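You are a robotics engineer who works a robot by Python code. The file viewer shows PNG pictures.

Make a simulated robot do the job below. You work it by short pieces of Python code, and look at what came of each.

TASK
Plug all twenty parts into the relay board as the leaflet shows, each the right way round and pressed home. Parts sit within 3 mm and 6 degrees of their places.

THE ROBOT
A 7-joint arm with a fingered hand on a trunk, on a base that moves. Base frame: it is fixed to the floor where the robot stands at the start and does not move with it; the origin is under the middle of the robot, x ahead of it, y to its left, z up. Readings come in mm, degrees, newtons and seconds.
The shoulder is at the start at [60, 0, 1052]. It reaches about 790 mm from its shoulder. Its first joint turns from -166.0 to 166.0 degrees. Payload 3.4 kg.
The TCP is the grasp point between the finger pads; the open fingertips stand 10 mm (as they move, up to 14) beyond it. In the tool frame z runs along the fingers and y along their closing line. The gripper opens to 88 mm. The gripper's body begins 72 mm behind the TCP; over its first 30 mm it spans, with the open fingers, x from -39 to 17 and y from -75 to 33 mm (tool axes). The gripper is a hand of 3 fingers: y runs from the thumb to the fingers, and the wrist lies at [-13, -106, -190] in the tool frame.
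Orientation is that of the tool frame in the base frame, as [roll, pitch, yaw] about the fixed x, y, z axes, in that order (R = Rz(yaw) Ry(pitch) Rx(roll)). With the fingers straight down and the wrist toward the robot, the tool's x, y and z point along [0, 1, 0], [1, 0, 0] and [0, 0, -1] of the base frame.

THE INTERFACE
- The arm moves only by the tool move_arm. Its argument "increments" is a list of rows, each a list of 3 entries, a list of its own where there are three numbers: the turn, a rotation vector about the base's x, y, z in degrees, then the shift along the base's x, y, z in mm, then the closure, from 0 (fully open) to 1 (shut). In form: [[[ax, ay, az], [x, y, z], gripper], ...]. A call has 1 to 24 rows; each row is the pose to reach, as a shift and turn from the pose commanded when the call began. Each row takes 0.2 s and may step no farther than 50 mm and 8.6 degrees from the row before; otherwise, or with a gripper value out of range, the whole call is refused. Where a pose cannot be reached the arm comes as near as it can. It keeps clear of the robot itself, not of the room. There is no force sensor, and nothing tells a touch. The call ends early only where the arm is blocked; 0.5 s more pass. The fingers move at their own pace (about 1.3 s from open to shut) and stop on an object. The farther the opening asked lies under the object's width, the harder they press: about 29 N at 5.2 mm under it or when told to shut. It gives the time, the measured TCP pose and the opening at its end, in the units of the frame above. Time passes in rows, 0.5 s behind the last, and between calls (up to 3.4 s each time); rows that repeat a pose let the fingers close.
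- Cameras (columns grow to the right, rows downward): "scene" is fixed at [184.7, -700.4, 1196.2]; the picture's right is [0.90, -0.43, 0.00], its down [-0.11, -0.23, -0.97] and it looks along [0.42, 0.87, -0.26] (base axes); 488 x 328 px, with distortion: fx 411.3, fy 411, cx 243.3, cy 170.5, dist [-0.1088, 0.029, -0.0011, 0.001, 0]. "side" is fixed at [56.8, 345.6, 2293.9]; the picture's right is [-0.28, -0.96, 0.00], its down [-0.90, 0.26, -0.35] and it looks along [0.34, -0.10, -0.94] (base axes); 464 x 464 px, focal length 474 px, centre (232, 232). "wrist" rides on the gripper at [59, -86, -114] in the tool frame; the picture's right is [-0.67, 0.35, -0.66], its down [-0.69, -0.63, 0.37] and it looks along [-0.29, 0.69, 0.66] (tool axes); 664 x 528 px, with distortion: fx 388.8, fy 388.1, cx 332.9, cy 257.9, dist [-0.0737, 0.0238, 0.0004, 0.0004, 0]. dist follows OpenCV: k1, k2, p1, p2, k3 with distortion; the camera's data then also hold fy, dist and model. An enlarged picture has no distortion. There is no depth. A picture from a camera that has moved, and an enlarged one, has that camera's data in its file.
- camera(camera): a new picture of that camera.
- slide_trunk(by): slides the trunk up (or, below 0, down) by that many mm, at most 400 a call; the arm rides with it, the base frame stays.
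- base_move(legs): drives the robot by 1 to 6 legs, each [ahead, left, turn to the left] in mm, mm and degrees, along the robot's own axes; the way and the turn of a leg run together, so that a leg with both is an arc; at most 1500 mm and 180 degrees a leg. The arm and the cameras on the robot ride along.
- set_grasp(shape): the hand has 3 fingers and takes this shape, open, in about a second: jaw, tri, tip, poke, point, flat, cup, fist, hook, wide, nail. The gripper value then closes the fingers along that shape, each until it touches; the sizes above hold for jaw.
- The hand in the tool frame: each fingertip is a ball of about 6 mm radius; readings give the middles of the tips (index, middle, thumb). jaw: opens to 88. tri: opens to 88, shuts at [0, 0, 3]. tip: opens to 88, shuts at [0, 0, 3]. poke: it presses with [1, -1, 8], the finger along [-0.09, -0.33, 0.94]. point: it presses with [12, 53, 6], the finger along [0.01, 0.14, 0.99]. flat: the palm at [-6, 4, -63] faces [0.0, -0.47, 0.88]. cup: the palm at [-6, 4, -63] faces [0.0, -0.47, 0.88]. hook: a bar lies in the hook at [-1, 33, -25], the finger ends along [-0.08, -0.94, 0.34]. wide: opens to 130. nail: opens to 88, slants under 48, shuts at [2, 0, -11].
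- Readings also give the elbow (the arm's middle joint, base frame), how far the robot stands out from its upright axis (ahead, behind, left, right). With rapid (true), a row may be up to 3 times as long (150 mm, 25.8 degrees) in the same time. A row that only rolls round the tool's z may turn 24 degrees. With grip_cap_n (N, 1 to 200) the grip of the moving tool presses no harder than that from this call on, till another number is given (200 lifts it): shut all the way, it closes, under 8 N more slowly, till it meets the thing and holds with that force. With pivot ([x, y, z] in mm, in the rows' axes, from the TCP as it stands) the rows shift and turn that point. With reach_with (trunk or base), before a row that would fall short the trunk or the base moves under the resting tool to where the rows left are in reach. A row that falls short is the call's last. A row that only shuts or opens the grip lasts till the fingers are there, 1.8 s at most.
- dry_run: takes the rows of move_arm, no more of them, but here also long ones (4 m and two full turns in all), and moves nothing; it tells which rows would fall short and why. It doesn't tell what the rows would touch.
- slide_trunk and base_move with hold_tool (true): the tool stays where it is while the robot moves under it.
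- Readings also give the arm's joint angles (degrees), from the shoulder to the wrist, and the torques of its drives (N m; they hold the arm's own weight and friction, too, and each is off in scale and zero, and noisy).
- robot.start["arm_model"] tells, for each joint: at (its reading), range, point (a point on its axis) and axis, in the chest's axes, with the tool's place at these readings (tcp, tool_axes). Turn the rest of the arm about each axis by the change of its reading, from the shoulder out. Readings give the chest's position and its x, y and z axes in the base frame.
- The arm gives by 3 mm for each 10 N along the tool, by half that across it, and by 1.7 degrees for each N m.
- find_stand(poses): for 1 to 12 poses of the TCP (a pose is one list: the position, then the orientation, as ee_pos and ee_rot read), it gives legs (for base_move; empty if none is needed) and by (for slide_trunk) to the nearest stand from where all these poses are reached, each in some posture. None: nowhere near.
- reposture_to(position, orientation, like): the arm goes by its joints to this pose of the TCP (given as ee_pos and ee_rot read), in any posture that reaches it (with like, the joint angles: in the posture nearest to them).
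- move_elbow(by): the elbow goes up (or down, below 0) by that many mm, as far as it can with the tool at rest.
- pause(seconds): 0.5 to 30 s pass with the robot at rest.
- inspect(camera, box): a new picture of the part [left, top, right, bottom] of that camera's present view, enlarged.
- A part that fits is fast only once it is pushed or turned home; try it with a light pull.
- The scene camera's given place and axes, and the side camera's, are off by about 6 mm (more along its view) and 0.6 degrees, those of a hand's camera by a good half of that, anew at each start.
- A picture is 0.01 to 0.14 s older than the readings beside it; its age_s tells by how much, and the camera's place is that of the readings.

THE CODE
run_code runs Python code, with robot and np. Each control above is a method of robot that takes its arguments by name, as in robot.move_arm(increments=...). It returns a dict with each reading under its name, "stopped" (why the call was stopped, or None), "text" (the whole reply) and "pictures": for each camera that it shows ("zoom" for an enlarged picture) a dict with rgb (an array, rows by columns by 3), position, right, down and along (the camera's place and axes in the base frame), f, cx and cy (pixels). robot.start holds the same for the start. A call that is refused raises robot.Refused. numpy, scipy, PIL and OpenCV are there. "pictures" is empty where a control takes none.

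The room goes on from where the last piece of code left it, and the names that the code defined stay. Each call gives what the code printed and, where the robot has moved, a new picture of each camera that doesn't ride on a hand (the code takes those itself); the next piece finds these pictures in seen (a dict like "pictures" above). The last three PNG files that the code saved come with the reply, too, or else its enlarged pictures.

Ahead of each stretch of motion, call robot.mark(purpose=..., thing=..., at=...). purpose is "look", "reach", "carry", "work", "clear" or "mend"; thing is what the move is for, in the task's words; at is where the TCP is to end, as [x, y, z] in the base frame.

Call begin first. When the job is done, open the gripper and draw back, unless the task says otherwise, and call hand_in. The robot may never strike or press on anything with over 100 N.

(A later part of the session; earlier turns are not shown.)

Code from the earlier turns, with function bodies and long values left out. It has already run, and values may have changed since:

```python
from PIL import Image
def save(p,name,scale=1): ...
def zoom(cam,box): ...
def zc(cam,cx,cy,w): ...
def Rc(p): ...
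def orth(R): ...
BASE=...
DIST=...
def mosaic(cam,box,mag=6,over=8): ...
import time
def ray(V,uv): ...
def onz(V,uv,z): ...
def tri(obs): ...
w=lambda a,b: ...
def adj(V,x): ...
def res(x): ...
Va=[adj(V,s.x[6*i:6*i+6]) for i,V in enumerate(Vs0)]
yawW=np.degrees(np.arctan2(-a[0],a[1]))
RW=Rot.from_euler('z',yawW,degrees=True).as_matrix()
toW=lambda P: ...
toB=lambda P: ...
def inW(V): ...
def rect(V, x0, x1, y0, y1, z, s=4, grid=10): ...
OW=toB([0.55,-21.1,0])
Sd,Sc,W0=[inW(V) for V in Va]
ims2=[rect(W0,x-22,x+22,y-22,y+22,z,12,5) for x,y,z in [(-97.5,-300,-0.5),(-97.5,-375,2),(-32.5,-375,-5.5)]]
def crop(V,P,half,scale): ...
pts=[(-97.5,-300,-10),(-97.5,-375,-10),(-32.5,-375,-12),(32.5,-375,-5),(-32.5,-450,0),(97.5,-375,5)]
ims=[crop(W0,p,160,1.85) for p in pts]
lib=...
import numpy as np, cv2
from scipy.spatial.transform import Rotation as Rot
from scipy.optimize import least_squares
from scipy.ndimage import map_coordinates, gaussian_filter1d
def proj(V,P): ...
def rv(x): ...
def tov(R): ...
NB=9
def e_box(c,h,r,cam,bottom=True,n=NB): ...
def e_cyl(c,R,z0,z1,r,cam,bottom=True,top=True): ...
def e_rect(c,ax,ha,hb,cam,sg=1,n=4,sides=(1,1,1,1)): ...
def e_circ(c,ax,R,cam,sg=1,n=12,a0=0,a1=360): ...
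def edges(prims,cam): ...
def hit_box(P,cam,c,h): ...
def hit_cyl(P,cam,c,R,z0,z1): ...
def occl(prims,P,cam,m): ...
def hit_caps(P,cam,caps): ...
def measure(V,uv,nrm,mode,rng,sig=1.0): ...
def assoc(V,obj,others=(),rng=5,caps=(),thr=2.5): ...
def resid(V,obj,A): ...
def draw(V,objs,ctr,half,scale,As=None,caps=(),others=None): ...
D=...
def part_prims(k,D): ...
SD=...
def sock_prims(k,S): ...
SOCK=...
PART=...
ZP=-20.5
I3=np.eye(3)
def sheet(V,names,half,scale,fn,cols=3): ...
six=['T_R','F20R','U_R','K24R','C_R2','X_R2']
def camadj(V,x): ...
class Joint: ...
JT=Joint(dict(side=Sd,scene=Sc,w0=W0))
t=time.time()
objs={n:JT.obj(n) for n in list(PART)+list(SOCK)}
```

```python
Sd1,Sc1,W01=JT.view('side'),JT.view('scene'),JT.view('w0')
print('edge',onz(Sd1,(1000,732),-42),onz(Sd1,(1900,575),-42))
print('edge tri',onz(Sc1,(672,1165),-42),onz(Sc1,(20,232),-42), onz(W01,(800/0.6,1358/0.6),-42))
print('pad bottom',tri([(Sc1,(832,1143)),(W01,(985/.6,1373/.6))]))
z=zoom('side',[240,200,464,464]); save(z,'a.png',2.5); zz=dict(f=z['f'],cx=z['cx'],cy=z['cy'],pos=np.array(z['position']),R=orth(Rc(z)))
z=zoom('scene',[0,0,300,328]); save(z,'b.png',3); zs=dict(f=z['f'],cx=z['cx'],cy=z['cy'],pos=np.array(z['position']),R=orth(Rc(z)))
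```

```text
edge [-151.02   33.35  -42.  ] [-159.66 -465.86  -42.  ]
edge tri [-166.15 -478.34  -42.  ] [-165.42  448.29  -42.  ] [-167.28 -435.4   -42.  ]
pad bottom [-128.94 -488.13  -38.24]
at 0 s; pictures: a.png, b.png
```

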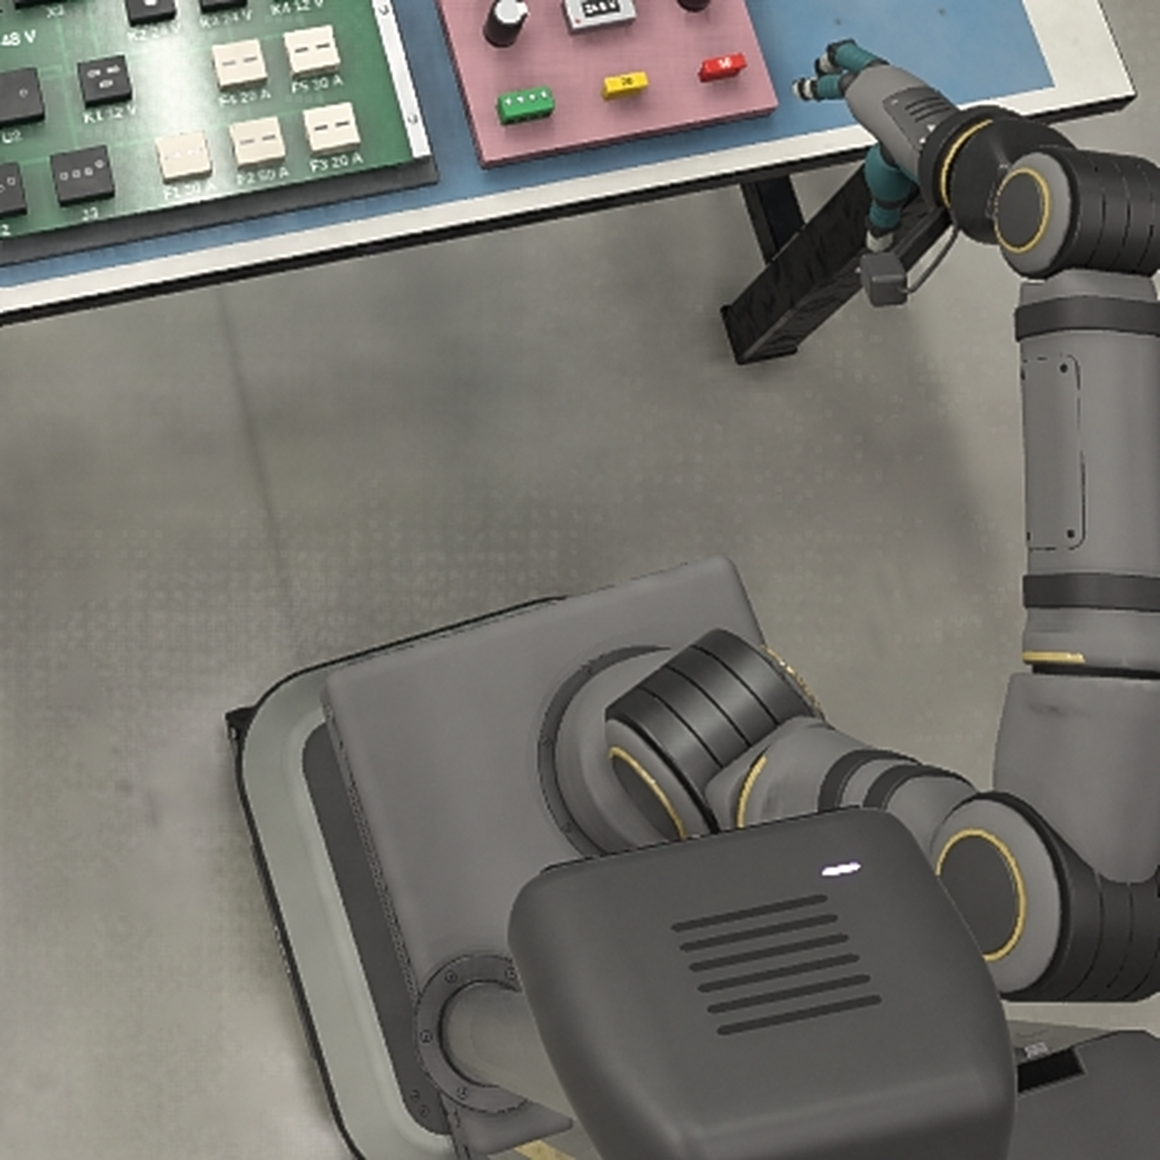

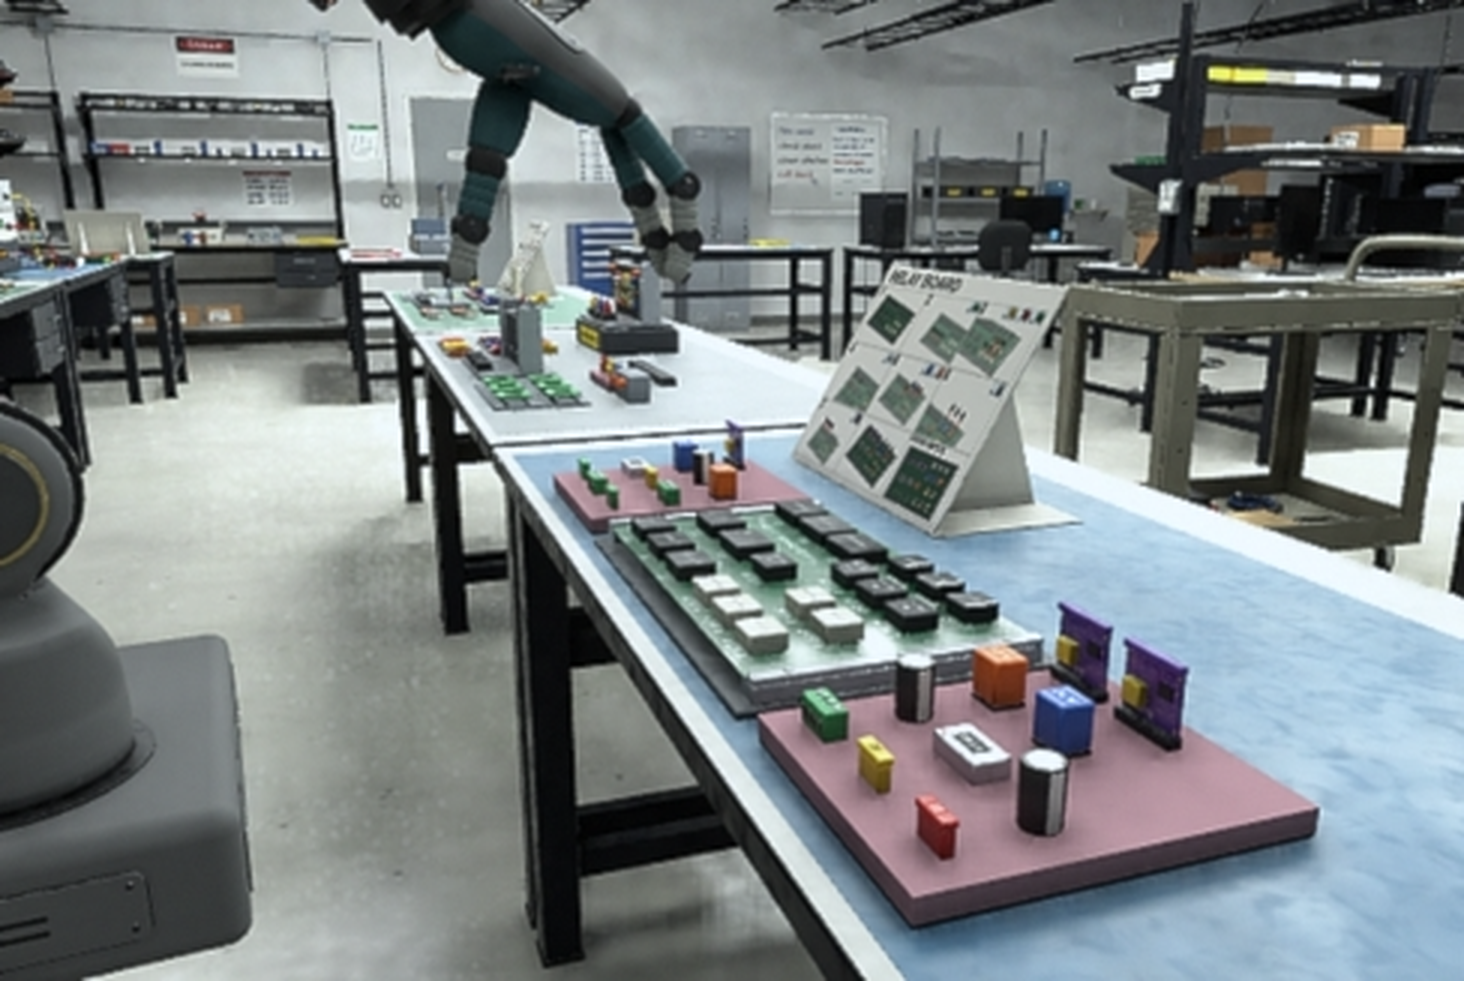

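```python
sc_=1464/z['rgb'].shape[1]; print(z['rgb'].shape)
print('chest FL',tri([(zz,(330/2.5,678/2.5)),(zs,(222/3,640/3))]))
print('chest FR',onz(zz,(728/2.5,558/2.5),890), 'base FL',onz(zz,(226/2.5,715/2.5),100),onz(zz,(500/2.5,605/2.5),250))
AM=robot.start['arm_model']; q0=np.array(AM['at']);AX=np.array(AM['axis']);PT=np.array(AM['point']);LIM=np.array(AM['range'])
def fk(q):
    R=np.eye(3);t=np.zeros(3);pts=[];axs=[]
    for i in range(7):
        pts.append(R@PT[i]+t);axs.append(R@AX[i])
        Ri=rv(AX[i]*(q[i]-q0[i]));t=t+R@(PT[i]-Ri@PT[i]);R=R@Ri
    return R@np.array(AM['tcp'])+t,R@np.array(AM['tool_axes']).T,np.array(pts),np.array(axs)
Rdown=np.array([[0,1,0],[1,0,0],[0,0,-1.]]).T
def ik(p,R,q):
    def f(x):
        a,b,_,_=fk(x);return np.r_[a-p,3*tov(b@R.T),0.01*(x-q)]
    s=least_squares(f,np.clip(q,LIM[:,0]+1,LIM[:,1]-1),bounds=(LIM[:,0],LIM[:,1]));return s.x,np.linalg.norm(s.fun[:6])
for xb in(-420,-400,-380):
  print('base x',xb)
  for n,(x,y,zt) in dict(XL=(97.5,450,30),XLup=(97.5,450,100),K24L=(32.5,450,5),UL=(-32.5,450,-10),F30b=(-97.5,450,-5),J3=(-88,30,10),F1=(-88,-45,10),F1up=(-88,-45,70),C1=(96,-45,30),F50=(-97.5,-450,-5),CR2=(-32.5,-450,10),XR2=(97.5,-375,30)).items():
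    q,e=ik(np.array([x-xb,y-20,zt+881.2-1052]),Rdown,q0);print('  ',n,q.round(0),round(e,1))
```

```text
(327, 488, 3)
chest FL [170.48 183.52 887.55]
chest FR [167.72 -96.56 890.  ] base FL [224.89 205.87 100.  ] [237.81 -69.36 250.  ]
base x -420
   XL [-64.  61. -31.  50.  -2.  49.  54.] 0.0
   XLup [-61.  57. -30.  42.  -3.  59.  51.] 0.0
   K24L [-77.  54. -36.  71.  -4.  40.  62.] 0.0
   UL [-90.  51. -40.  84.  -6.  37.  70.] 0.0
   F30b [-101.   45.  -42.   92.  -11.   38.   79.] 0.0
   J3 [ -9.  -8. -10. 147.  -2.  15.   0.] 41.0
   F1 [-59. -42. -79. 147. -65.  27.  28.] 30.2
   F1up [-29. -33. -47. 147. -26.  27.  -0.] 18.6
   C1 [  9.  17.  -4. 117.  41.  13. -50.] 0.0
   F50 [  65.   51.  -12.   70.   54.   59. -100.] 0.0
   CR2 [ 61.  55.  -9.  59.  49.  59. -88.] 0.0
   XR2 [ 46.  55.  -7.  54.  43.  52. -70.] 0.0
base x -400
   XL [-68.  58. -32.  57.  -3.  47.  56.] 0.0
   XLup [-66.  53. -31.  51.  -5.  56.  53.] 0.0
   K24L [-81.  52. -37.  75.  -5.  40.  65.] 0.0
   UL [-93.  49. -41.  87.  -7.  37.  73.] 0.0
   F30b [-104.   44.  -42.   95.  -12.   39.   83.] 0.0
   J3 [ -6. -10.  -7. 147.  -1.  19.  -1.] 53.0
   F1 [-59. -54. -79. 147. -69.  39.  27.] 41.0
   F1up [-37. -43. -54. 147. -39.  37.   9.] 28.6
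   C1 [  6.  14.  -8. 121.  49.  13. -58.] 0.0
   F50 [  66.   49.  -13.   73.   55.   60. -103.] 0.0
   CR2 [ 62.  53. -10.  63.  51.  59. -92.] 0.0
   XR2 [ 46.  52.  -8.  61.  46.  51. -75.] 0.0
base x -380
   XL [-72.  55. -34.  63.  -5.  45.  59.] 0.0
   XLup [-69.  49. -31.  58.  -7.  54.  56.] 0.0
   K24L [-85.  50. -38.  79.  -6.  39.  67.] 0.0
   UL [-97.  48. -42.  90.  -8.  37.  75.] 0.0
   F30b [-106.   43.  -41.   96.  -14.   40.   86.] 0.0
   J3 [ -4. -11.  -5. 147.  -0.  24.  -2.] 65.0
   F1 [-57. -65. -78. 147. -71.  49.  24.] 51.5
   F1up [-43. -55. -57. 147. -49.  48.  15.] 38.2
   C1 [  0.  10. -15. 126.  57.  13. -66.] 0.0
   F50 [ -64.  -78. -101.   75.  -46.   58.  -54.] 0.0
   CR2 [ 63.  51. -11.  66.  52.  60. -95.] 0.0
   XR2 [ 47.  48. -10.  67.  49.  51. -79.] 0.0
at 0 s; pictures: none, as the robot has not moved
```

```python
def wd(q4):
    q=q0.copy();q[3]=q4;_,_,pts,_=fk(q);return np.linalg.norm(pts[5]-pts[1])
print([(a,round(wd(a))) for a in(2,10,20,30,40,60,100,130,140,147)])
for xb,yb in((-470,20),(-480,30),(-490,30),(-500,30)):
  print('base',xb,yb)
  for n,(x,y,zt) in dict(XL=(97.5,450,30),XLup=(97.5,450,100),K24L=(32.5,450,5),F30b=(-97.5,450,-5),J3=(-88,30,10),F1=(-88,-45,10),K1=(-18,0,30),C1=(96,-45,30),F50=(-97.5,-450,-5),CR2=(-32.5,-450,10),XR2=(97.5,-375,30)).items():
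    q,e=ik(np.array([x-xb,y-yb,zt+881.2-1052]),Rdown,q0);print('  ',n,q.round(0),round(e,1))
```

```text
[(2, 572), (10, 575), (20, 574), (30, 569), (40, 560), (60, 529), (100, 421), (130, 307), (140, 264), (147, 233)]
base -470 20
   XL [-50.  79. -31.  14.   3.  62.  50.] 3.6
   XLup [-50.  72. -34.  14.   6.  67.  47.] 9.8
   K24L [-67.  61. -33.  56.  -2.  44.  57.] 0.0
   F30b [-92.  49. -41.  86.  -7.  37.  72.] 0.0
   J3 [-17.  -4. -18. 147. -15.   3.  14.] 10.1
   F1 [-59. -14. -78. 147.  -7.   1. -15.] 1.5
   K1 [-10.   5. -16. 134.  45.   7. -49.] 0.0
   C1 [  7.  26.  -5. 103.  31.  16. -38.] 0.0
   F50 [ 62.  55.  -9.  62.  50.  58. -92.] 0.0
   CR2 [ 58.  63.  -5.  45.  43.  60. -79.] 0.0
   XR2 [ 45.  73.  -4.  23.  34.  61. -56.] 0.1
base -480 30
   XL [-49.  79. -31.  14.   3.  62.  49.] 3.5
   XLup [-49.  72. -33.  14.   6.  66.  45.] 9.8
   K24L [-66.  60. -33.  57.  -2.  43.  55.] 0.0
   F30b [-92.  48. -41.  87.  -6.  36.  70.] 0.0
   J3 [-33.  -4. -35. 147.  -3.  -0.  -1.] 3.5
   F1 [ -19.   -1.  -40.  145.   86.   12. -104.] 0.0
   K1 [ -5.   7. -13. 131.  48.   8. -54.] 0.0
   C1 [  8.  28.  -5. 100.  31.  18. -39.] 0.0
   F50 [ 63.  58.  -7.  55.  48.  59. -89.] 0.0
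   CR2 [ 59.  69.  -4.  33.  40.  63. -74.] 0.0
   XR2 [ 45.  78.  -6.  14.  35.  62. -54.] 7.9
base -490 30
   XL [-48.  79. -33.  14.   6.  60.  48.] 8.1
   XLup [-48.  73. -35.  14.   8.  64.  45.] 14.2
   K24L [-64.  62. -32.  53.  -1.  45.  54.] 0.0
   F30b [-90.  49. -41.  86.  -6.  36.  69.] 0.0
   J3 [-47.  -3. -50. 146.  -1.  -1.  -3.] 0.0
   F1 [ -18.    2.  -38.  143.   87.   13. -103.] 0.0
   K1 [ -1.   8.  -9. 129.  44.   9. -50.] 0.0
   C1 [  7.  30.  -5.  97.  30.  19. -37.] 0.0
   F50 [ 62.  60.  -7.  53.  47.  59. -87.] 0.0
   CR2 [ 59.  74.  -3.  25.  38.  65. -70.] 0.0
   XR2 [ 44.  78.  -7.  14.  36.  60. -53.] 12.4
base -500 30
   XL [-48.  79. -35.  14.   8.  58.  47.] 12.8
   XLup [-48.  73. -36.  14.   9.  63.  44.] 18.7
   K24L [-62.  64. -31.  49.  -1.  46.  53.] 0.0
   F30b [-88.  50. -40.  84.  -5.  36.  68.] 0.0
   J3 [-24.   0. -26. 144. -58.  -2.  55.] 0.2
   F1 [ -17.    4.  -36.  140.   86.   14. -101.] 0.0
   K1 [  1.  10.  -7. 126.  40.   9. -45.] 0.0
   C1 [  7.  32.  -6.  94.  29.  20. -36.] 0.0
   F50 [ 62.  61.  -6.  50.  46.  59. -85.] 0.0
   CR2 [ 58.  79.  -2.  14.  36.  68. -66.] 1.6
   XR2 [ 43.  78.  -9.  14.  38.  59. -53.] 16.9
at 0 s; pictures: none, as the robot has not moved
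```

```python
def calib(V,ref):
    V2=dict(V);V2['pos']=ref['pos'];V2['R']=ref['R'];return V2
def toolB(r): return np.array(r['ee_pos'],float),Rot.from_euler('xyz',r['ee_rot'],degrees=True).as_matrix()
def basepx(cam,ref,P):
    B=BASE[cam];q=(np.atleast_2d(P)-ref['pos'])@ref['R'];x=q[:,:2]/q[:,2:];r2=(x**2).sum(1,keepdims=True);k=DIST[cam]
    return x*(1+k[0]*r2+k[1]*r2**2)*B['f']+[B['cx'],B['cy']]
def look(cam,ref,P,mag=6,pad=12):
    uv=basepx(cam,ref,P);B=BASE[cam];lo=uv.min(0)-pad;hi=uv.max(0)+pad
    tw,th=np.ceil(B['W']/mag),np.ceil(B['H']/mag);c=(lo+hi)/2;h=np.maximum((hi-lo)/2,[tw/2,th/2])
    V=mosaic(cam,[int(c[0]-h[0]),int(c[1]-h[1]),int(c[0]-h[0])+int(2*h[0]),int(c[1]-h[1])+int(2*h[1])],mag)
    V['pos0'],V['R0']=V['pos'],V['R'];return calib(V,ref)
pB,RB=toolB(robot.start); tips=np.array(robot.start['fingertips']); tipsW=toW(tips@RB.T+pB); print(tipsW)
Hs=look('scene',Sc1,tipsW,pad=25);Hd=look('side',Sd1,tipsW,pad=25);Hw=look('wrist',W01,tipsW,mag=3,pad=50)
def circ(V,Ps,r,half,scale,ctr):
    u,v=proj(V,ctr)[0];M=np.array([[scale,0,(half-u)*scale],[0,scale,(half-v)*scale]])
    im=cv2.warpAffine(V['rgb'],M,(int(2*half*scale),int(2*half*scale)),flags=cv2.INTER_CUBIC)
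    for P in Ps:
        d=P-V['pos'];d/=np.linalg.norm(d);a=np.cross(d,[0.3,0.2,1]);a/=np.linalg.norm(a);b=np.cross(d,a);th=np.linspace(0,6.283,40)[:,None]
        for q in proj(V,P+r*(a*np.cos(th)+b*np.sin(th)))@M[:,:2].T+M[:,2]: cv2.circle(im,(int(q[0]*16),int(q[1]*16)),18,(255,0,255),-1,cv2.LINE_AA,4)
    return im
def tipsheet(Vs,tipsW,fn):
    rows=[]
    for c in (tipsW[:2].mean(0),tipsW[2]):
        row=[]
        for V in Vs:
            half=24*V['f']/((c-V['pos'])@V['R'][:,2]);row.append(circ(V,tipsW,6,half,250.001/half,c))
        rows.append(np.hstack(row))
    Image.fromarray(np.vstack(rows)).save(fn)
tipsheet([Hs,Hd,Hw],tipsW,'r1.png')
```

```text
[[-221.5  -380.12  282.97]
 [-219.74 -394.52  282.47]
 [-319.78 -393.78  283.83]]
at 0 s; pictures: r1.png
```

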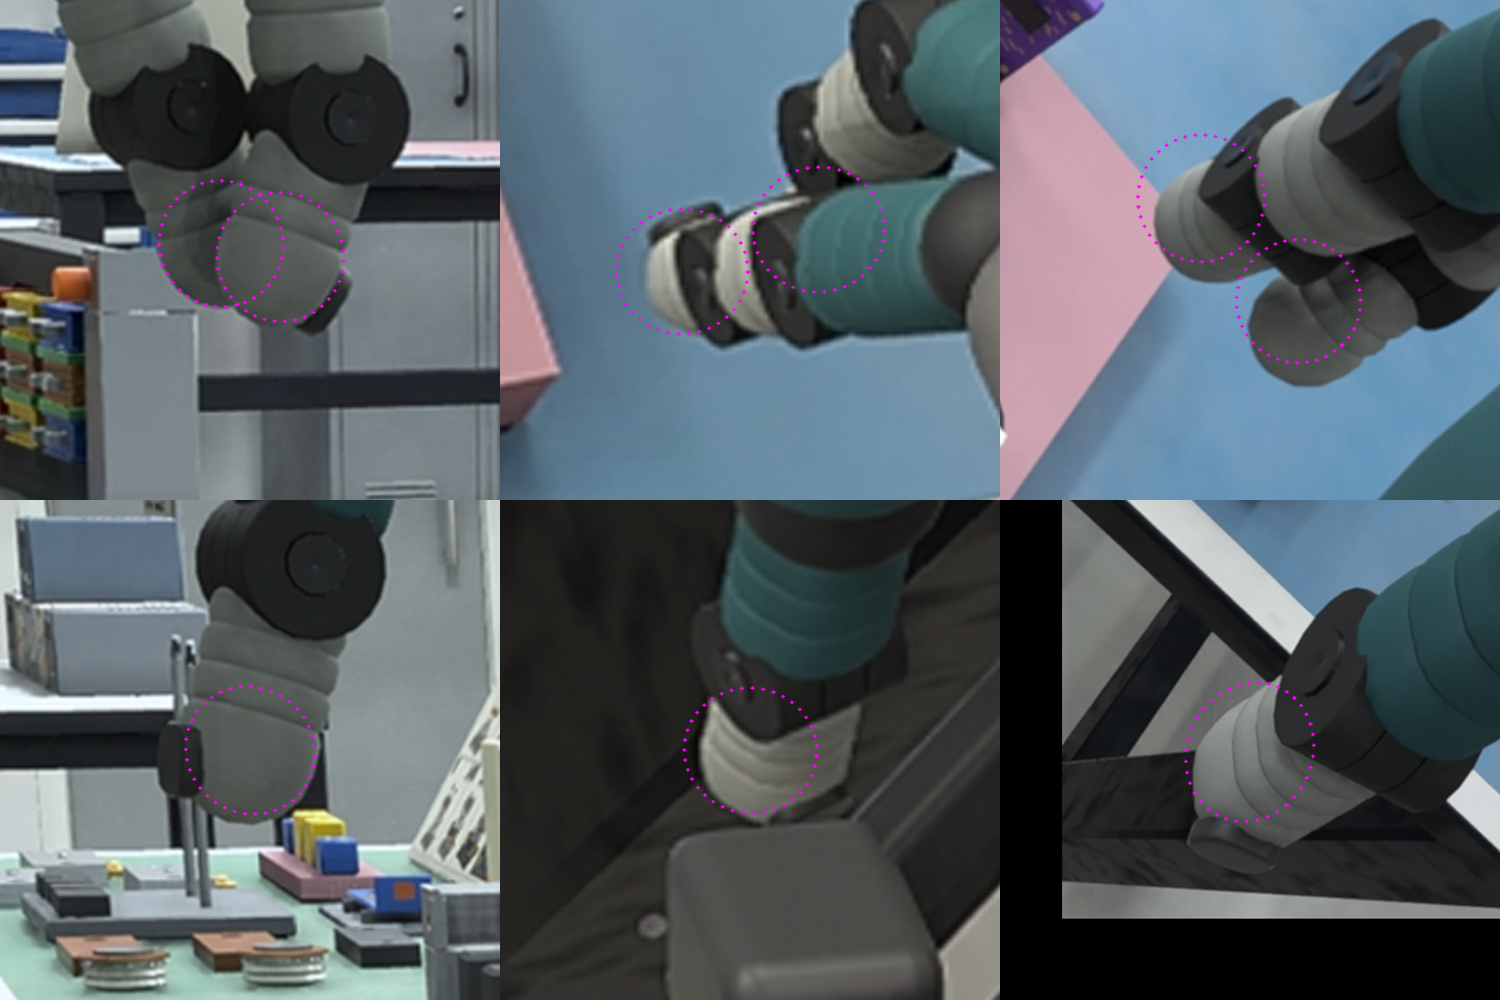

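```python
tg=toB([-492,10,0])[:2]; d=rv([0,0,-yawW/2])[:2,:2]@tg; print(tg,d)
robot.mark(purpose='reach',thing='terminal block for J1',at=list(toB([-97.5,375,60]).round(0)))
r=robot.base_move(legs=[[float(d[0]),float(d[1]),float(yawW)]]); print(r['text'])
r=robot.slide_trunk(by=-80); print(r['text']); last=r
```

```text
[154.38 257.65] [143.3  263.98]
time_s: 2.3
ee_pos: [482.2, 67.5, 1166.5]
ee_rot: [179.9, 0.1, 85.0]
opening: 87.4
shape: jaw
fingertips: [[5.2, 49.4, 1.8], [-9.3, 49.9, 2.3], [0.1, -49.7, 0.6]]
joint angles: [-18.2, -32.8, -40.1, 108.6, -7.3, 62.4, -22.3]
joint torques: [0.04, 0.36, 2.27, -3.98, 0.15, -0.49, 0.0]
elbow: [104.0, 202.7, 1283.5]
trunk travel left (down, up): [-525.0, 65.0]
robot x, y, heading: [155.8, 253.8, -5.0]
stands out: [405.0, 269.0, 274.0, 271.0]
chest position: [156.2, 257.2, 1049.9]
chest axes: [[0.9961, -0.0878, 0.0008], [0.0878, 0.9961, -0.0004], [-0.0007, 0.0005, 1.0]]
time_s: 3.7
ee_pos: [482.7, 66.5, 1087.0]
ee_rot: [179.9, 0.1, 85.0]
opening: 87.4
shape: jaw
fingertips: [[5.2, 49.4, 1.8], [-9.3, 49.9, 2.3], [0.1, -49.7, 0.6]]
joint angles: [-18.3, -32.8, -40.2, 108.5, -7.3, 62.5, -22.3]
joint torques: [-0.34, 0.92, 2.39, -4.16, 0.15, -0.45, 0.05]
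elbow: [105.3, 200.9, 1203.3]
trunk travel left (down, up): [-445.0, 145.0]
robot x, y, heading: [155.7, 253.7, -5.0]
stands out: [405.0, 269.0, 274.0, 271.0]
chest position: [155.6, 255.4, 972.8]
chest axes: [[0.9962, -0.0876, 0.0008], [0.0876, 0.9962, -0.0003], [-0.0008, 0.0003, 1.0]]
at 4 s; pictures: scene, side
```

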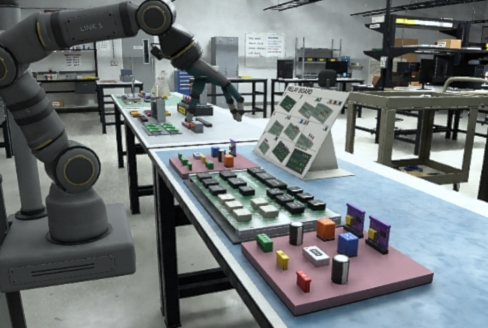

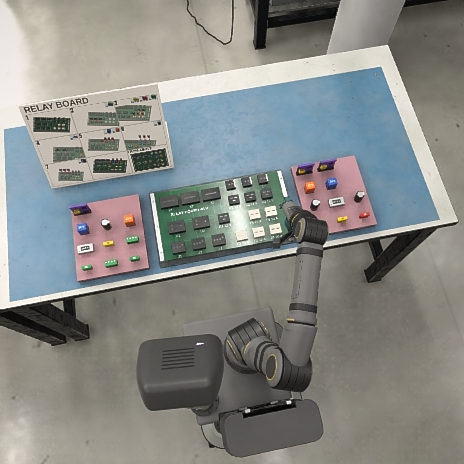

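```python
for k in D: D[k]=float(JT.p[k])
for k in SD: SD[k]=float(JT.p['s'+k])
ZP=float(JT.p['ZP'])
D.update(U_x=13,U_y=25,U_z=15,U_r=1.0,X_bx=6,X_px=0.9,X_p0=0.9,X_t0=0.7,X_b0=0.0,X_yx=-3.1,X_cx=-0.1,X_tx=3.8)
_pp=part_prims
def part_prims(k,D):
    if k!='X': return _pp(k,D)
    d={n[2:]:v for n,v in D.items() if n[0]==k}
    return [('box',(d['b0'],0,d['bz']/2),(d['bx'],d['by'],d['bz']/2),d['r']),('box',(d['p0'],0,30),(d['px'],d['py'],23),0.3),('box',(d['t0'],0,(d['z0']+d['z'])/2),(d['tx'],d['ty'],(d['z']-d['z0'])/2),d['r']),
        ('box',(d['yx'],d['yy'],d['yz']),(d['yhx'],d['yhy'],d['yhz']),1.2),('box',(d['cx'],d['cy'],d['cz']),(0.8,d['chy'],d['chz']),0.3)]+[('circ',(d['p0']-d['px']-0.05,s*d['gy'],z),0,1.6,dict(sg=-1,n=8,mode=1)) for s in(-1,1) for z in(d['gz0'],d['gz1'])]
def mkobjs():
    o={n:(part_prims(n[0],D),I3,np.array(WHERE[n],float)) for n in PART if WHERE[n] is not None}
    o.update({n:(sock_prims(n[0],SD),I3,np.array([*p,0.])) for n,p in SOCK.items()}); return o
WHERE={n:(*p,ZP) for n,p in PART.items()}
def fitcam(V,objs,sched=(12,7,4,2.5),caps_cam=(),sig=(3,1.0),maxd=520,verbose=True):
    if 'g' not in V: measure(V,np.array([[20.,20]]),np.array([[1.,0]]),np.zeros(1),2)
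    x=np.zeros(6);sg=np.array([sig[0]]*3+[sig[1]]*3)
    H,W=V['rgb'].shape[:2];sel={}
    for n,o in objs.items():
        u=proj(V,o[2])[0];dz=(o[2]-V['pos'])@V['R'][:,2]
        if dz>30 and (V['cam']!='wrist' or dz<maxd) and -300<u[0]<W+300 and -300<u[1]<H+300: sel[n]=o
    for rng in sched:
        Vc=camadj(V,x);caps=[(Vc['pos']+Vc['R']@a,Vc['pos']+Vc['R']@b,r1,r2) for a,b,r1,r2 in caps_cam];Js=[];rs=[]
        for n,o in sel.items():
            A=assoc(Vc,o,[q for q in objs.values() if np.linalg.norm(q[2]-o[2])<150],rng,caps)
            if A is None: continue
            P=edges(o[0],(Vc['pos']-o[2])@o[1])[0][A['idx']]@o[1].T+o[2]
            f=lambda y:((proj(camadj(V,y),P)-A['uv'])*A['n']).sum(1)*A['w']
            r0=f(x);Js.append(np.stack([(f(x+0.01*np.eye(6)[i])-r0)/0.01 for i in range(6)],1));rs.append(r0)
        J=np.vstack(Js);r=np.concatenate(rs);dx=np.zeros(6)
        for it in range(15):
            e=r+J@dx;w=1/(1+(e/max(0.4,rng*0.6*0.75**it))**2);Hh=(J*w[:,None]).T@J+np.diag(1/sg**2)
            dx=-np.linalg.solve(Hh,(J*w[:,None]).T@r+x/sg**2)
        x=x+dx
    e=r+J@dx
    if verbose: print('  cam fit n=%d med=%.2f in=%.2f'%(len(e),np.median(np.abs(e)),(np.abs(e)<1).mean()),'shift',x,'sd',np.sqrt(np.diag(np.linalg.inv(Hh)))[:3]*0.5)
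    V2=camadj(V,x);V2['q']=(np.abs(e)<1).mean();return V2
# hand-eye from the first picture (to be refined)
def toolW(r):
    p,R=toolB(r);return toW(p),RW.T@R
p,R=toolW(robot.start); HE=dict(t=(W01['pos']-p)@R,R=R.T@W01['R']); print(HE)
def predcam(r):
    p,R=toolW(r);return dict(pos=p+R@HE['t'],R=R@HE['R'])
def handcaps(r):
    t=np.array(r['fingertips']);c=[]
    for i in(0,1):
        k=t[i]*[1,0.65,0]+[0,24,-32];c+=[(t[i],t[i]+(k-t[i])*0.45+[0,2,0],8.5,10),(t[i],k,8.5,12),(k,np.array([t[i][0],20,-75.]),12,16)]
    k=t[2]*[1,0.7,0]+[-3,-18,-36];c+=[(t[2],t[2]+(k-t[2])*0.5+[0,-2,0],9,12),(t[2],k,9,15),(k,np.array([-8,-32,-75.]),15,24),(np.array([-10,10,-80.]),np.array([-10,-60,-130.]),28,32)]
    return c
def capscam(r): return [((a-HE['t'])@HE['R'],(b-HE['t'])@HE['R'],r1,r2) for a,b,r1,r2 in handcaps(r)]
def wview(r,box=(0,0,440,528),mag=3):
    V=mosaic('wrist',list(box),mag);V['pos0'],V['R0']=V['pos'],V['R'];V['read']={k:v for k,v in r.items() if k not in('pictures','text')};return calib(V,predcam(r))
def overlay(V,objs,fn,caps=(),scale=1.0):
    H,W=V['rgb'].shape[:2];half=max(H,W)/2;c=V['pos']+100*ray(V,(W/2,H/2))
    im=draw(V,list(objs.values()),c,half,scale,caps=caps);a=int((half-H/2)*scale);b=int((half-W/2)*scale)
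    Image.fromarray(im[a:im.shape[0]-a,b:im.shape[1]-b]).save(fn)
def capsW(V,r): return [(V['pos']+V['R']@a,V['pos']+V['R']@b,r1,r2) for a,b,r1,r2 in capscam(r)]
objs=mkobjs(); V=wview(last); W1=fitcam(V,objs,(20,12,7,4,2.5),capscam(last)); overlay(W1,objs,'r1.png',capsW(W1,last),0.9)
LOG=[(robot.start,W01),(last,W1)]
print(toolW(last))
```

```text
{'t': array([  55.76,  -85.58, -113.74]), 'R': array([[-0.67, -0.68, -0.29],
       [ 0.34, -0.63,  0.69],
       [-0.66,  0.36,  0.66]])}
  cam fit n=1152 med=0.23 in=0.93 shift [-0.75 -0.42 -1.05  0.2   0.01  0.04] sd [0.07 0.06 0.07]
(array([-148.64, -152.6 ,  205.8 ]), array([[ 0.,  1.,  0.],
       [ 1., -0., -0.],
       [-0.,  0., -1.]]))
at 4 s; pictures: r1.png
```

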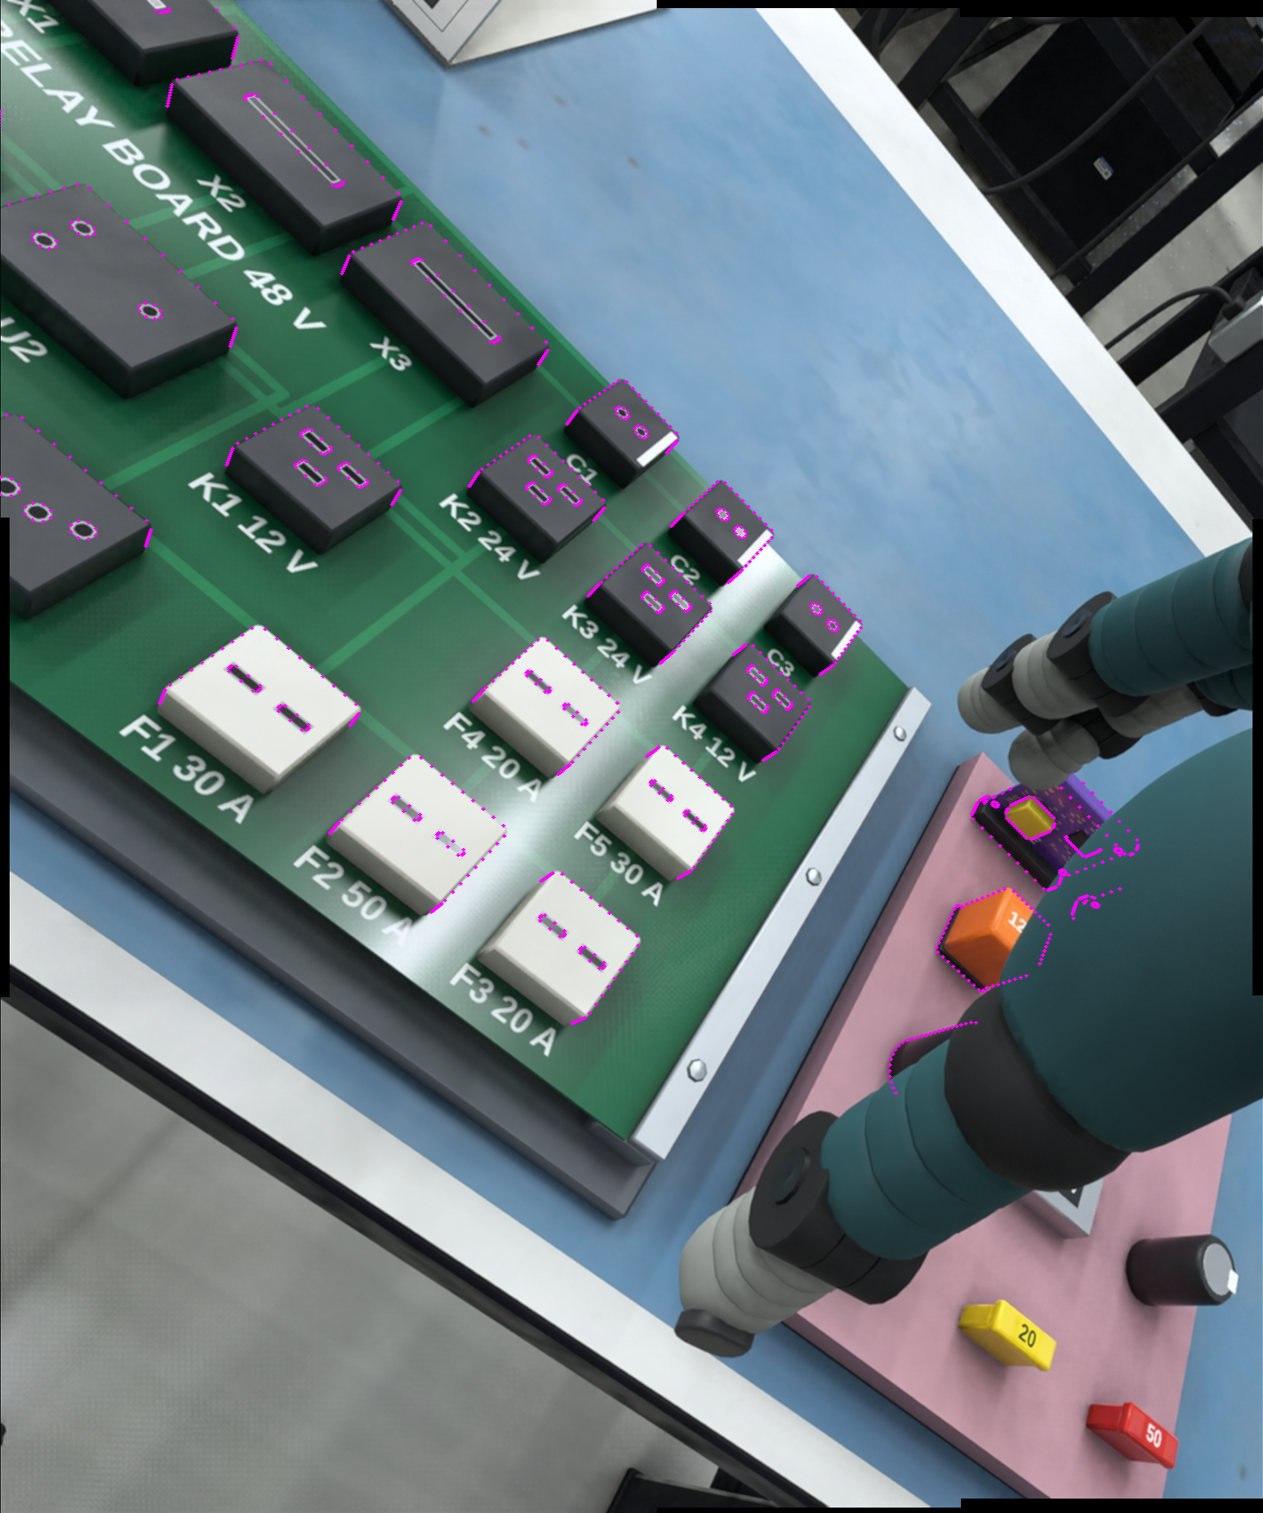

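```python
from scipy.interpolate import splprep, splev
def toolV(V):
    R=V['R']@HE['R'].T;return V['pos']-R@HE['t'],R
CMD=dict(zip('pR',toolV(W1)));CMD['g']=0.0
def smooth_path(pts,rad):
    # polyline with rounded corners, densely sampled
    pts=[np.asarray(p,float) for p in pts];out=[pts[0]]
    for i in range(1,len(pts)-1):
        a,b,c=pts[i-1],pts[i],pts[i+1];la,lc=np.linalg.norm(a-b),np.linalg.norm(c-b);r=rad[i-1] if np.ndim(rad) else rad
        ra=min(r,la*(1 if i==1 else 0.5)*0.999);rc=min(r*2,lc*(1 if i==len(pts)-2 else 0.5)*0.999)
        if abs(c[2]-b[2])>0.9*lc: ra=min(2*r,la*(1 if i==1 else 0.5)*0.999);rc=min(r,lc*0.999)
        p0=b+(a-b)/la*ra;p2=b+(c-b)/lc*rc
        out+=[(1-t)**2*p0+2*t*(1-t)*b+t*t*p2 for t in np.linspace(0,1,15)]
    out.append(pts[-1]);return np.array(out)
def timed(path,vmax=46,v0=8,v1=5,acc=14):
    s=np.r_[0,np.cumsum(np.linalg.norm(np.diff(path,axis=0),axis=1))];L=s[-1]
    for n in range(1,40):
        v=np.minimum(vmax,np.minimum(v0+acc*np.arange(n),v1+acc*np.arange(n)[::-1])).astype(float)
        if v.sum()>=L: break
    c=np.cumsum(v)*L/v.sum();return np.stack([np.interp(c,s,path[:,i]) for i in range(3)],1)
def mkrows(P,Rt=None,g=None,rspan=(0,1),gspan=(0,1),pre=()):
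    n=len(P);Rt=CMD['R'] if Rt is None else Rt;g=CMD['g'] if g is None else g;w=RW@tov(Rt@CMD['R'].T);rows=[]
    fr=lambda i,sp:float(np.clip(((i+1)/n-sp[0])/(sp[1]-sp[0]),0,1))
    g0=CMD['g']
    for gg in pre: rows.append([[0,0,0],[0,0,0],float(gg)]);g0=gg
    for i,p in enumerate(P): rows.append([[float(v) for v in w*fr(i,rspan)],[float(v) for v in RW@(p-CMD['p'])],float(g0+(g-g0)*fr(i,gspan))])
    return rows
def send(rows,**kw):
    global last
    r=robot.move_arm(increments=rows,**kw);last=r
    CMD['p']=CMD['p']+RW.T@np.array(rows[-1][1]);CMD['R']=rv(RW.T@np.array(rows[-1][0]))@CMD['R'];CMD['g']=rows[-1][2]
    p,R=toolW(r);print('t=%.1f rows=%d stopped=%s'%(r['time_s'],len(rows),r['stopped']),'read',p,tov(R@Rdown.T),'read-cmd',p-CMD['p'],'open',r['opening'],'q',np.round(r['joint angles']))
    extra=[l for l in r['text'].split('\n') if ':' not in l or l.split(':')[0] not in r]
    if extra: print('  TEXT',extra)
    return r
def mark(pu,th,p): robot.mark(purpose=pu,thing=th,at=[float(v) for v in toB(p).round(0)])
G=lambda o:1-o/88.
tgt=np.array([-97.5,-299,38]);rows=mkrows(timed(smooth_path([CMD['p'],tgt+[0,0,35],tgt],25)),Rdown,G(36),gspan=(0,0.8))
print(robot.dry_run(increments=rows)['text'])
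mark('reach','terminal block for J3',[-97.5,-299,-6]);r=send(rows);print(r['fingertips'])
```

```text
every row is in reach
fingertips at the last pose, as now bent (base frame): [[571.0, -83.0, 917.0], [571.0, -97.0, 916.0], [472.0, -79.0, 918.0]]
t=6.1 rows=9 stopped=None read [ -99.99 -299.6    37.9 ] [-0.   -0.1  -0.13] read-cmd [-2.49 -0.6  -0.1 ] open 33.0 q [ -68.  -33. -107.  102.   -7.   41.  -46.]
[[4.7, 22.7, 3.8], [-9.1, 24.0, 3.6], [0.3, -23.5, 2.6]]
at 6 s; pictures: scene, side
```

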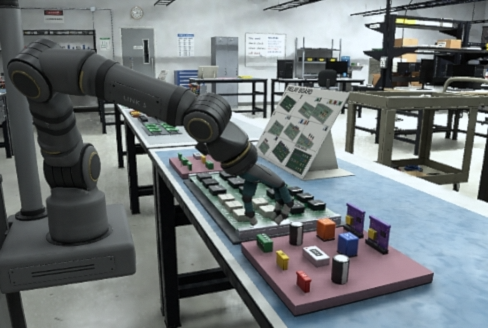

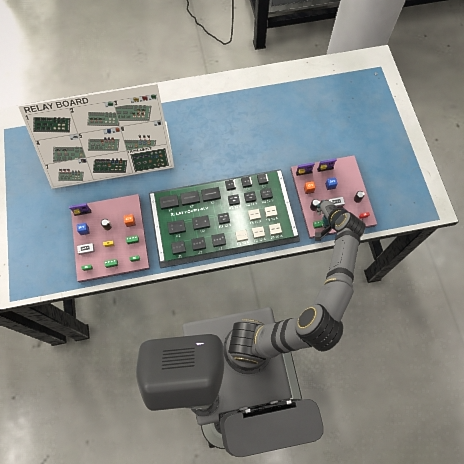

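```python
V=wview(last); W2=fitcam(V,objs,(20,12,7,4,2.5),capscam(last)); overlay(W2,objs,'r1.png',capsW(W2,last),0.8); LOG.append((last,W2))
p,R=toolV(W2); print('vision',p,tov(R@Rdown.T))
tipsW=np.array(last['fingertips'])@R.T+p
Hs=look('scene',Sc1,tipsW,pad=35);Hd=look('side',Sd1,tipsW,pad=25)
tipsheet([Hs,Hd,W2],tipsW,'r2.png'); save(Hs,'r3.png',1.5)
```

```text
cam fit n=575 med=0.35 in=0.85 shift [ 1.58  0.23 -0.34  0.13  0.03 -0.05] sd [0.02 0.04 0.03]
vision [ -98.11 -299.22   37.71] [-0.   -0.2  -0.02]
at 6 s; pictures: r1.png, r2.png, r3.png
```

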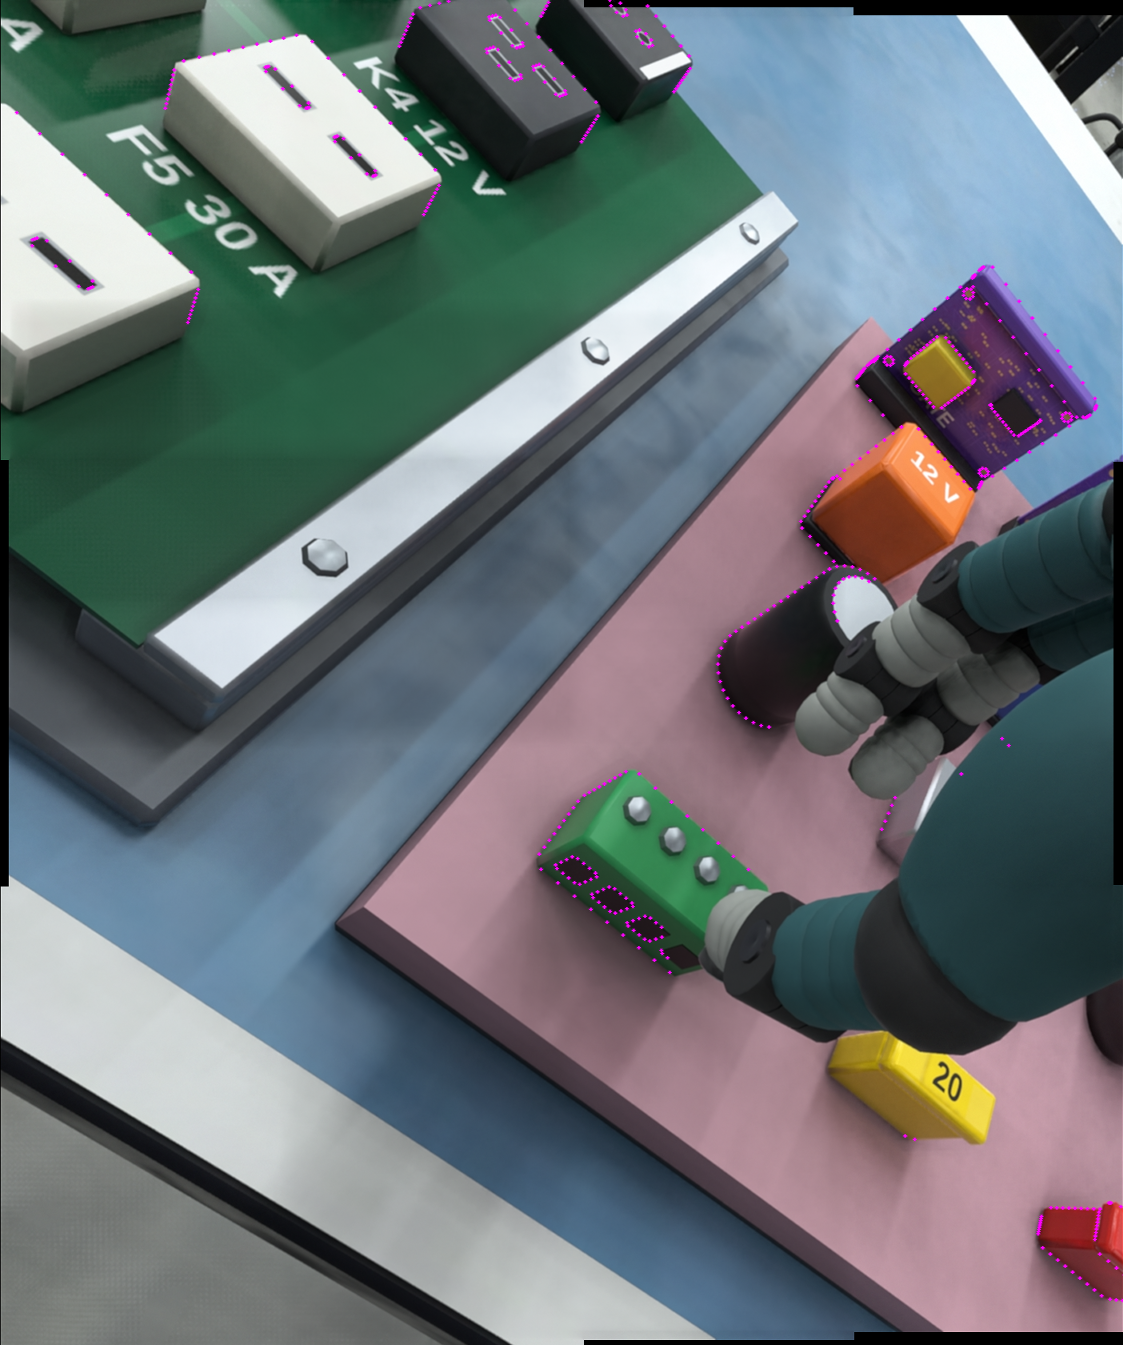

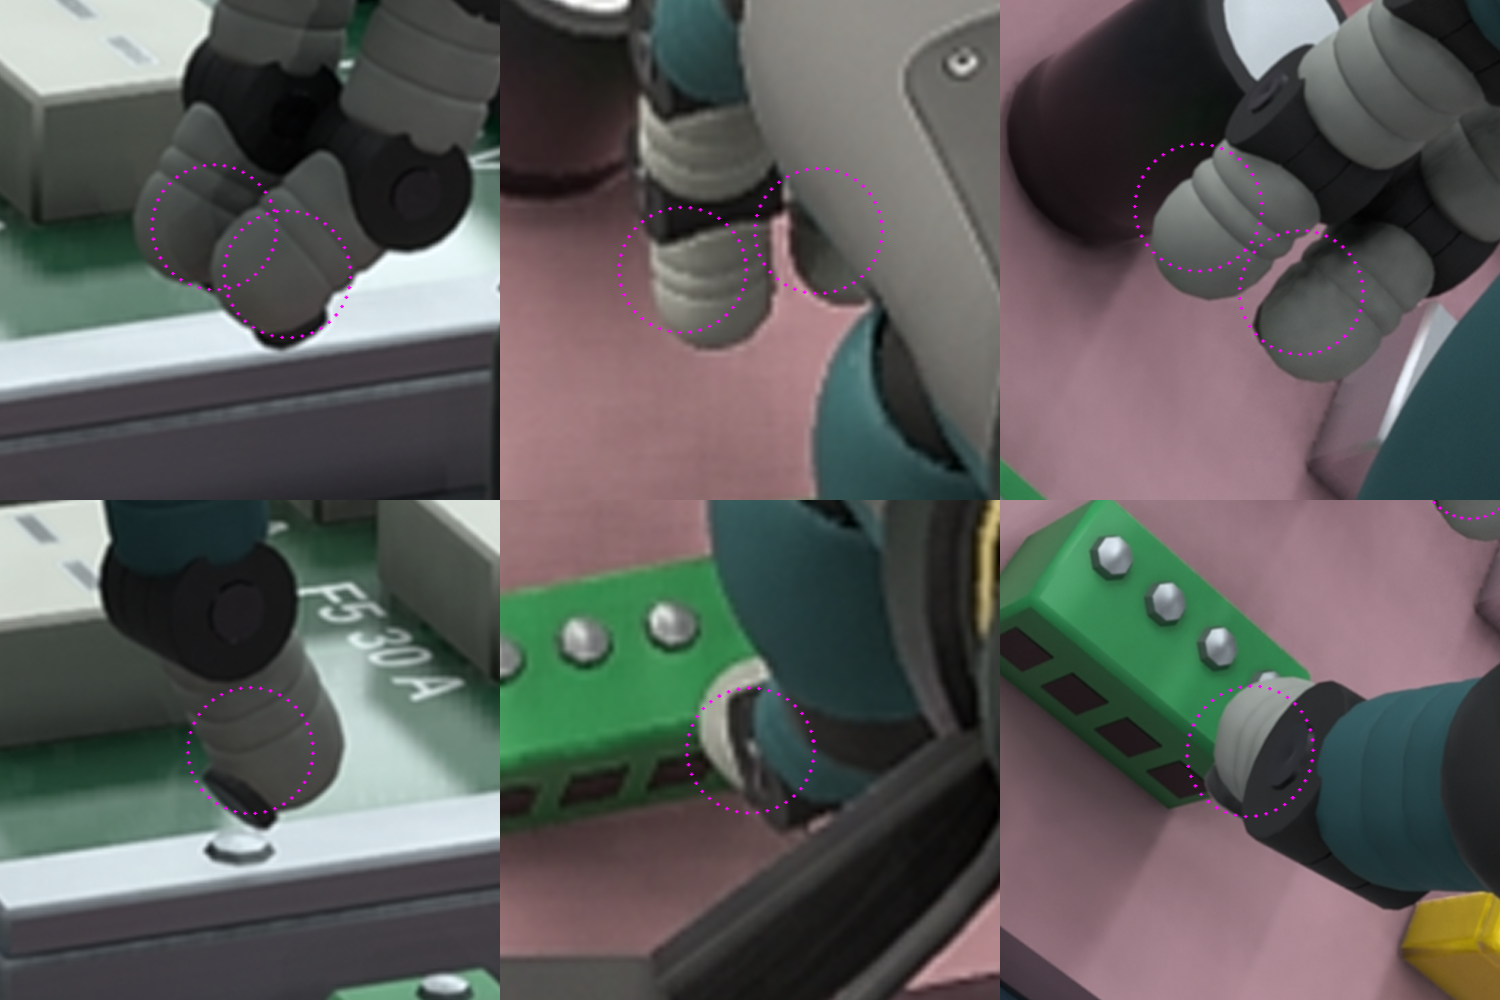

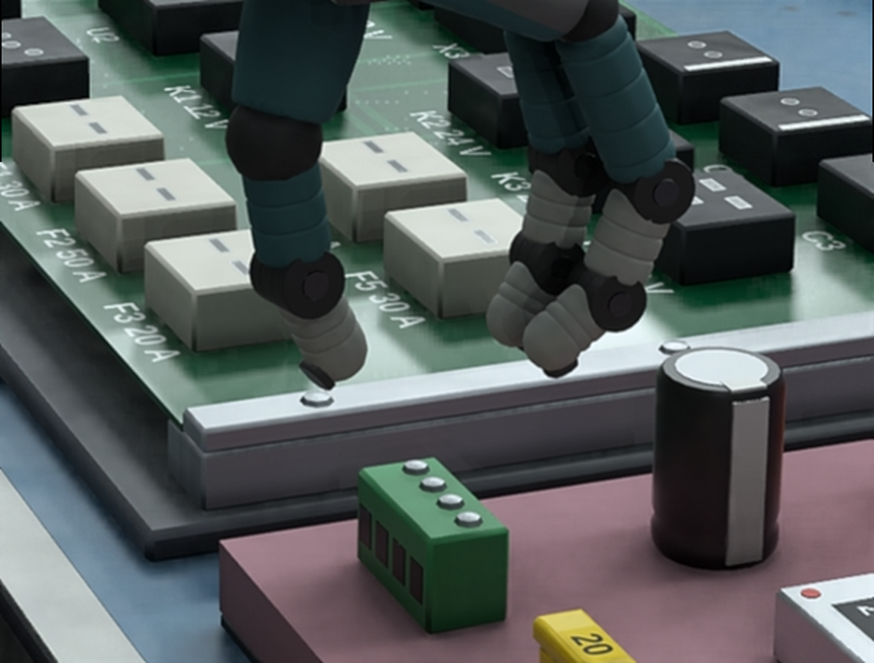

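```python
HE['t']=np.array([58.2,-85.4,-113.2])
def handcaps(r):
    t=np.array(r['fingertips']);c=[]
    for i in(0,1):
        d=t[i]+[0,11,-9];k=t[i]*[1,0.75,0]+[0,24,-32];c+=[(t[i]+[0,-1,0],d,7.8,9),(d,k,9,11),(k,np.array([t[i][0],20,-75.]),11,16)]
    d=t[2]+[0,-4,-14];k=t[2]*[1,0.7,0]+[1,-12,-42];c+=[(t[2]+[0,1.5,0],d,8.5,10.5),(d,k,10.5,13),(k,np.array([2,-24,-70.]),13,22),(np.array([-5,10,-80.]),np.array([-5,-60,-130.]),28,32)]
    return c
p,R=toolV(W2);CMD['p']=p;CMD['R']=R;print(p)
tgt=np.array([-97.5,-299,ZP+15.3])
rows=mkrows(timed(np.array([CMD['p'],tgt]),v0=8,v1=4,acc=8),Rdown,G(32),gspan=(0,0.4))
rows.append([rows[-1][0],rows[-1][1],G(10)])
r=send(rows);print(r['fingertips'])
V=wview(last); W3=fitcam(V,{n:o for n,o in objs.items() if n!='T_R'},(20,12,7,4,2.5),capscam(last)); overlay(W3,objs,'r1.png',capsW(W3,last),0.8); LOG.append((last,W3))
p,R=toolV(W3); print('vision',p,tov(R@Rdown.T))
tipsW=np.array(last['fingertips'])@R.T+p
Hs=look('scene',Sc1,tipsW,pad=25);Image.fromarray(draw(Hs,[objs['T_R']],tgt,170,3)).save('r2.png')
```

```text
[ -98.29 -301.66   38.25]
t=9.0 rows=6 stopped=None read [ -96.56 -296.19   -6.6 ] [ 0.1   0.3  -0.13] read-cmd [ 0.94  2.81 -1.57] open 13.7 q [ -71.  -37. -111.  105.  -10.   35.  -45.]
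[[4.2, 11.7, 3.1], [-10.3, 11.8, 3.0], [-0.5, -12.1, 0.8]]
  cam fit n=268 med=0.32 in=0.84 shift [ 0.12 -3.33  1.35  0.15 -0.06  0.07] sd [0.03 0.07 0.03]
vision [ -96.2  -299.14   -5.26] [ 0.24  0.21 -0.06]
at 9 s; pictures: scene, side, r1.png, r2.png
```

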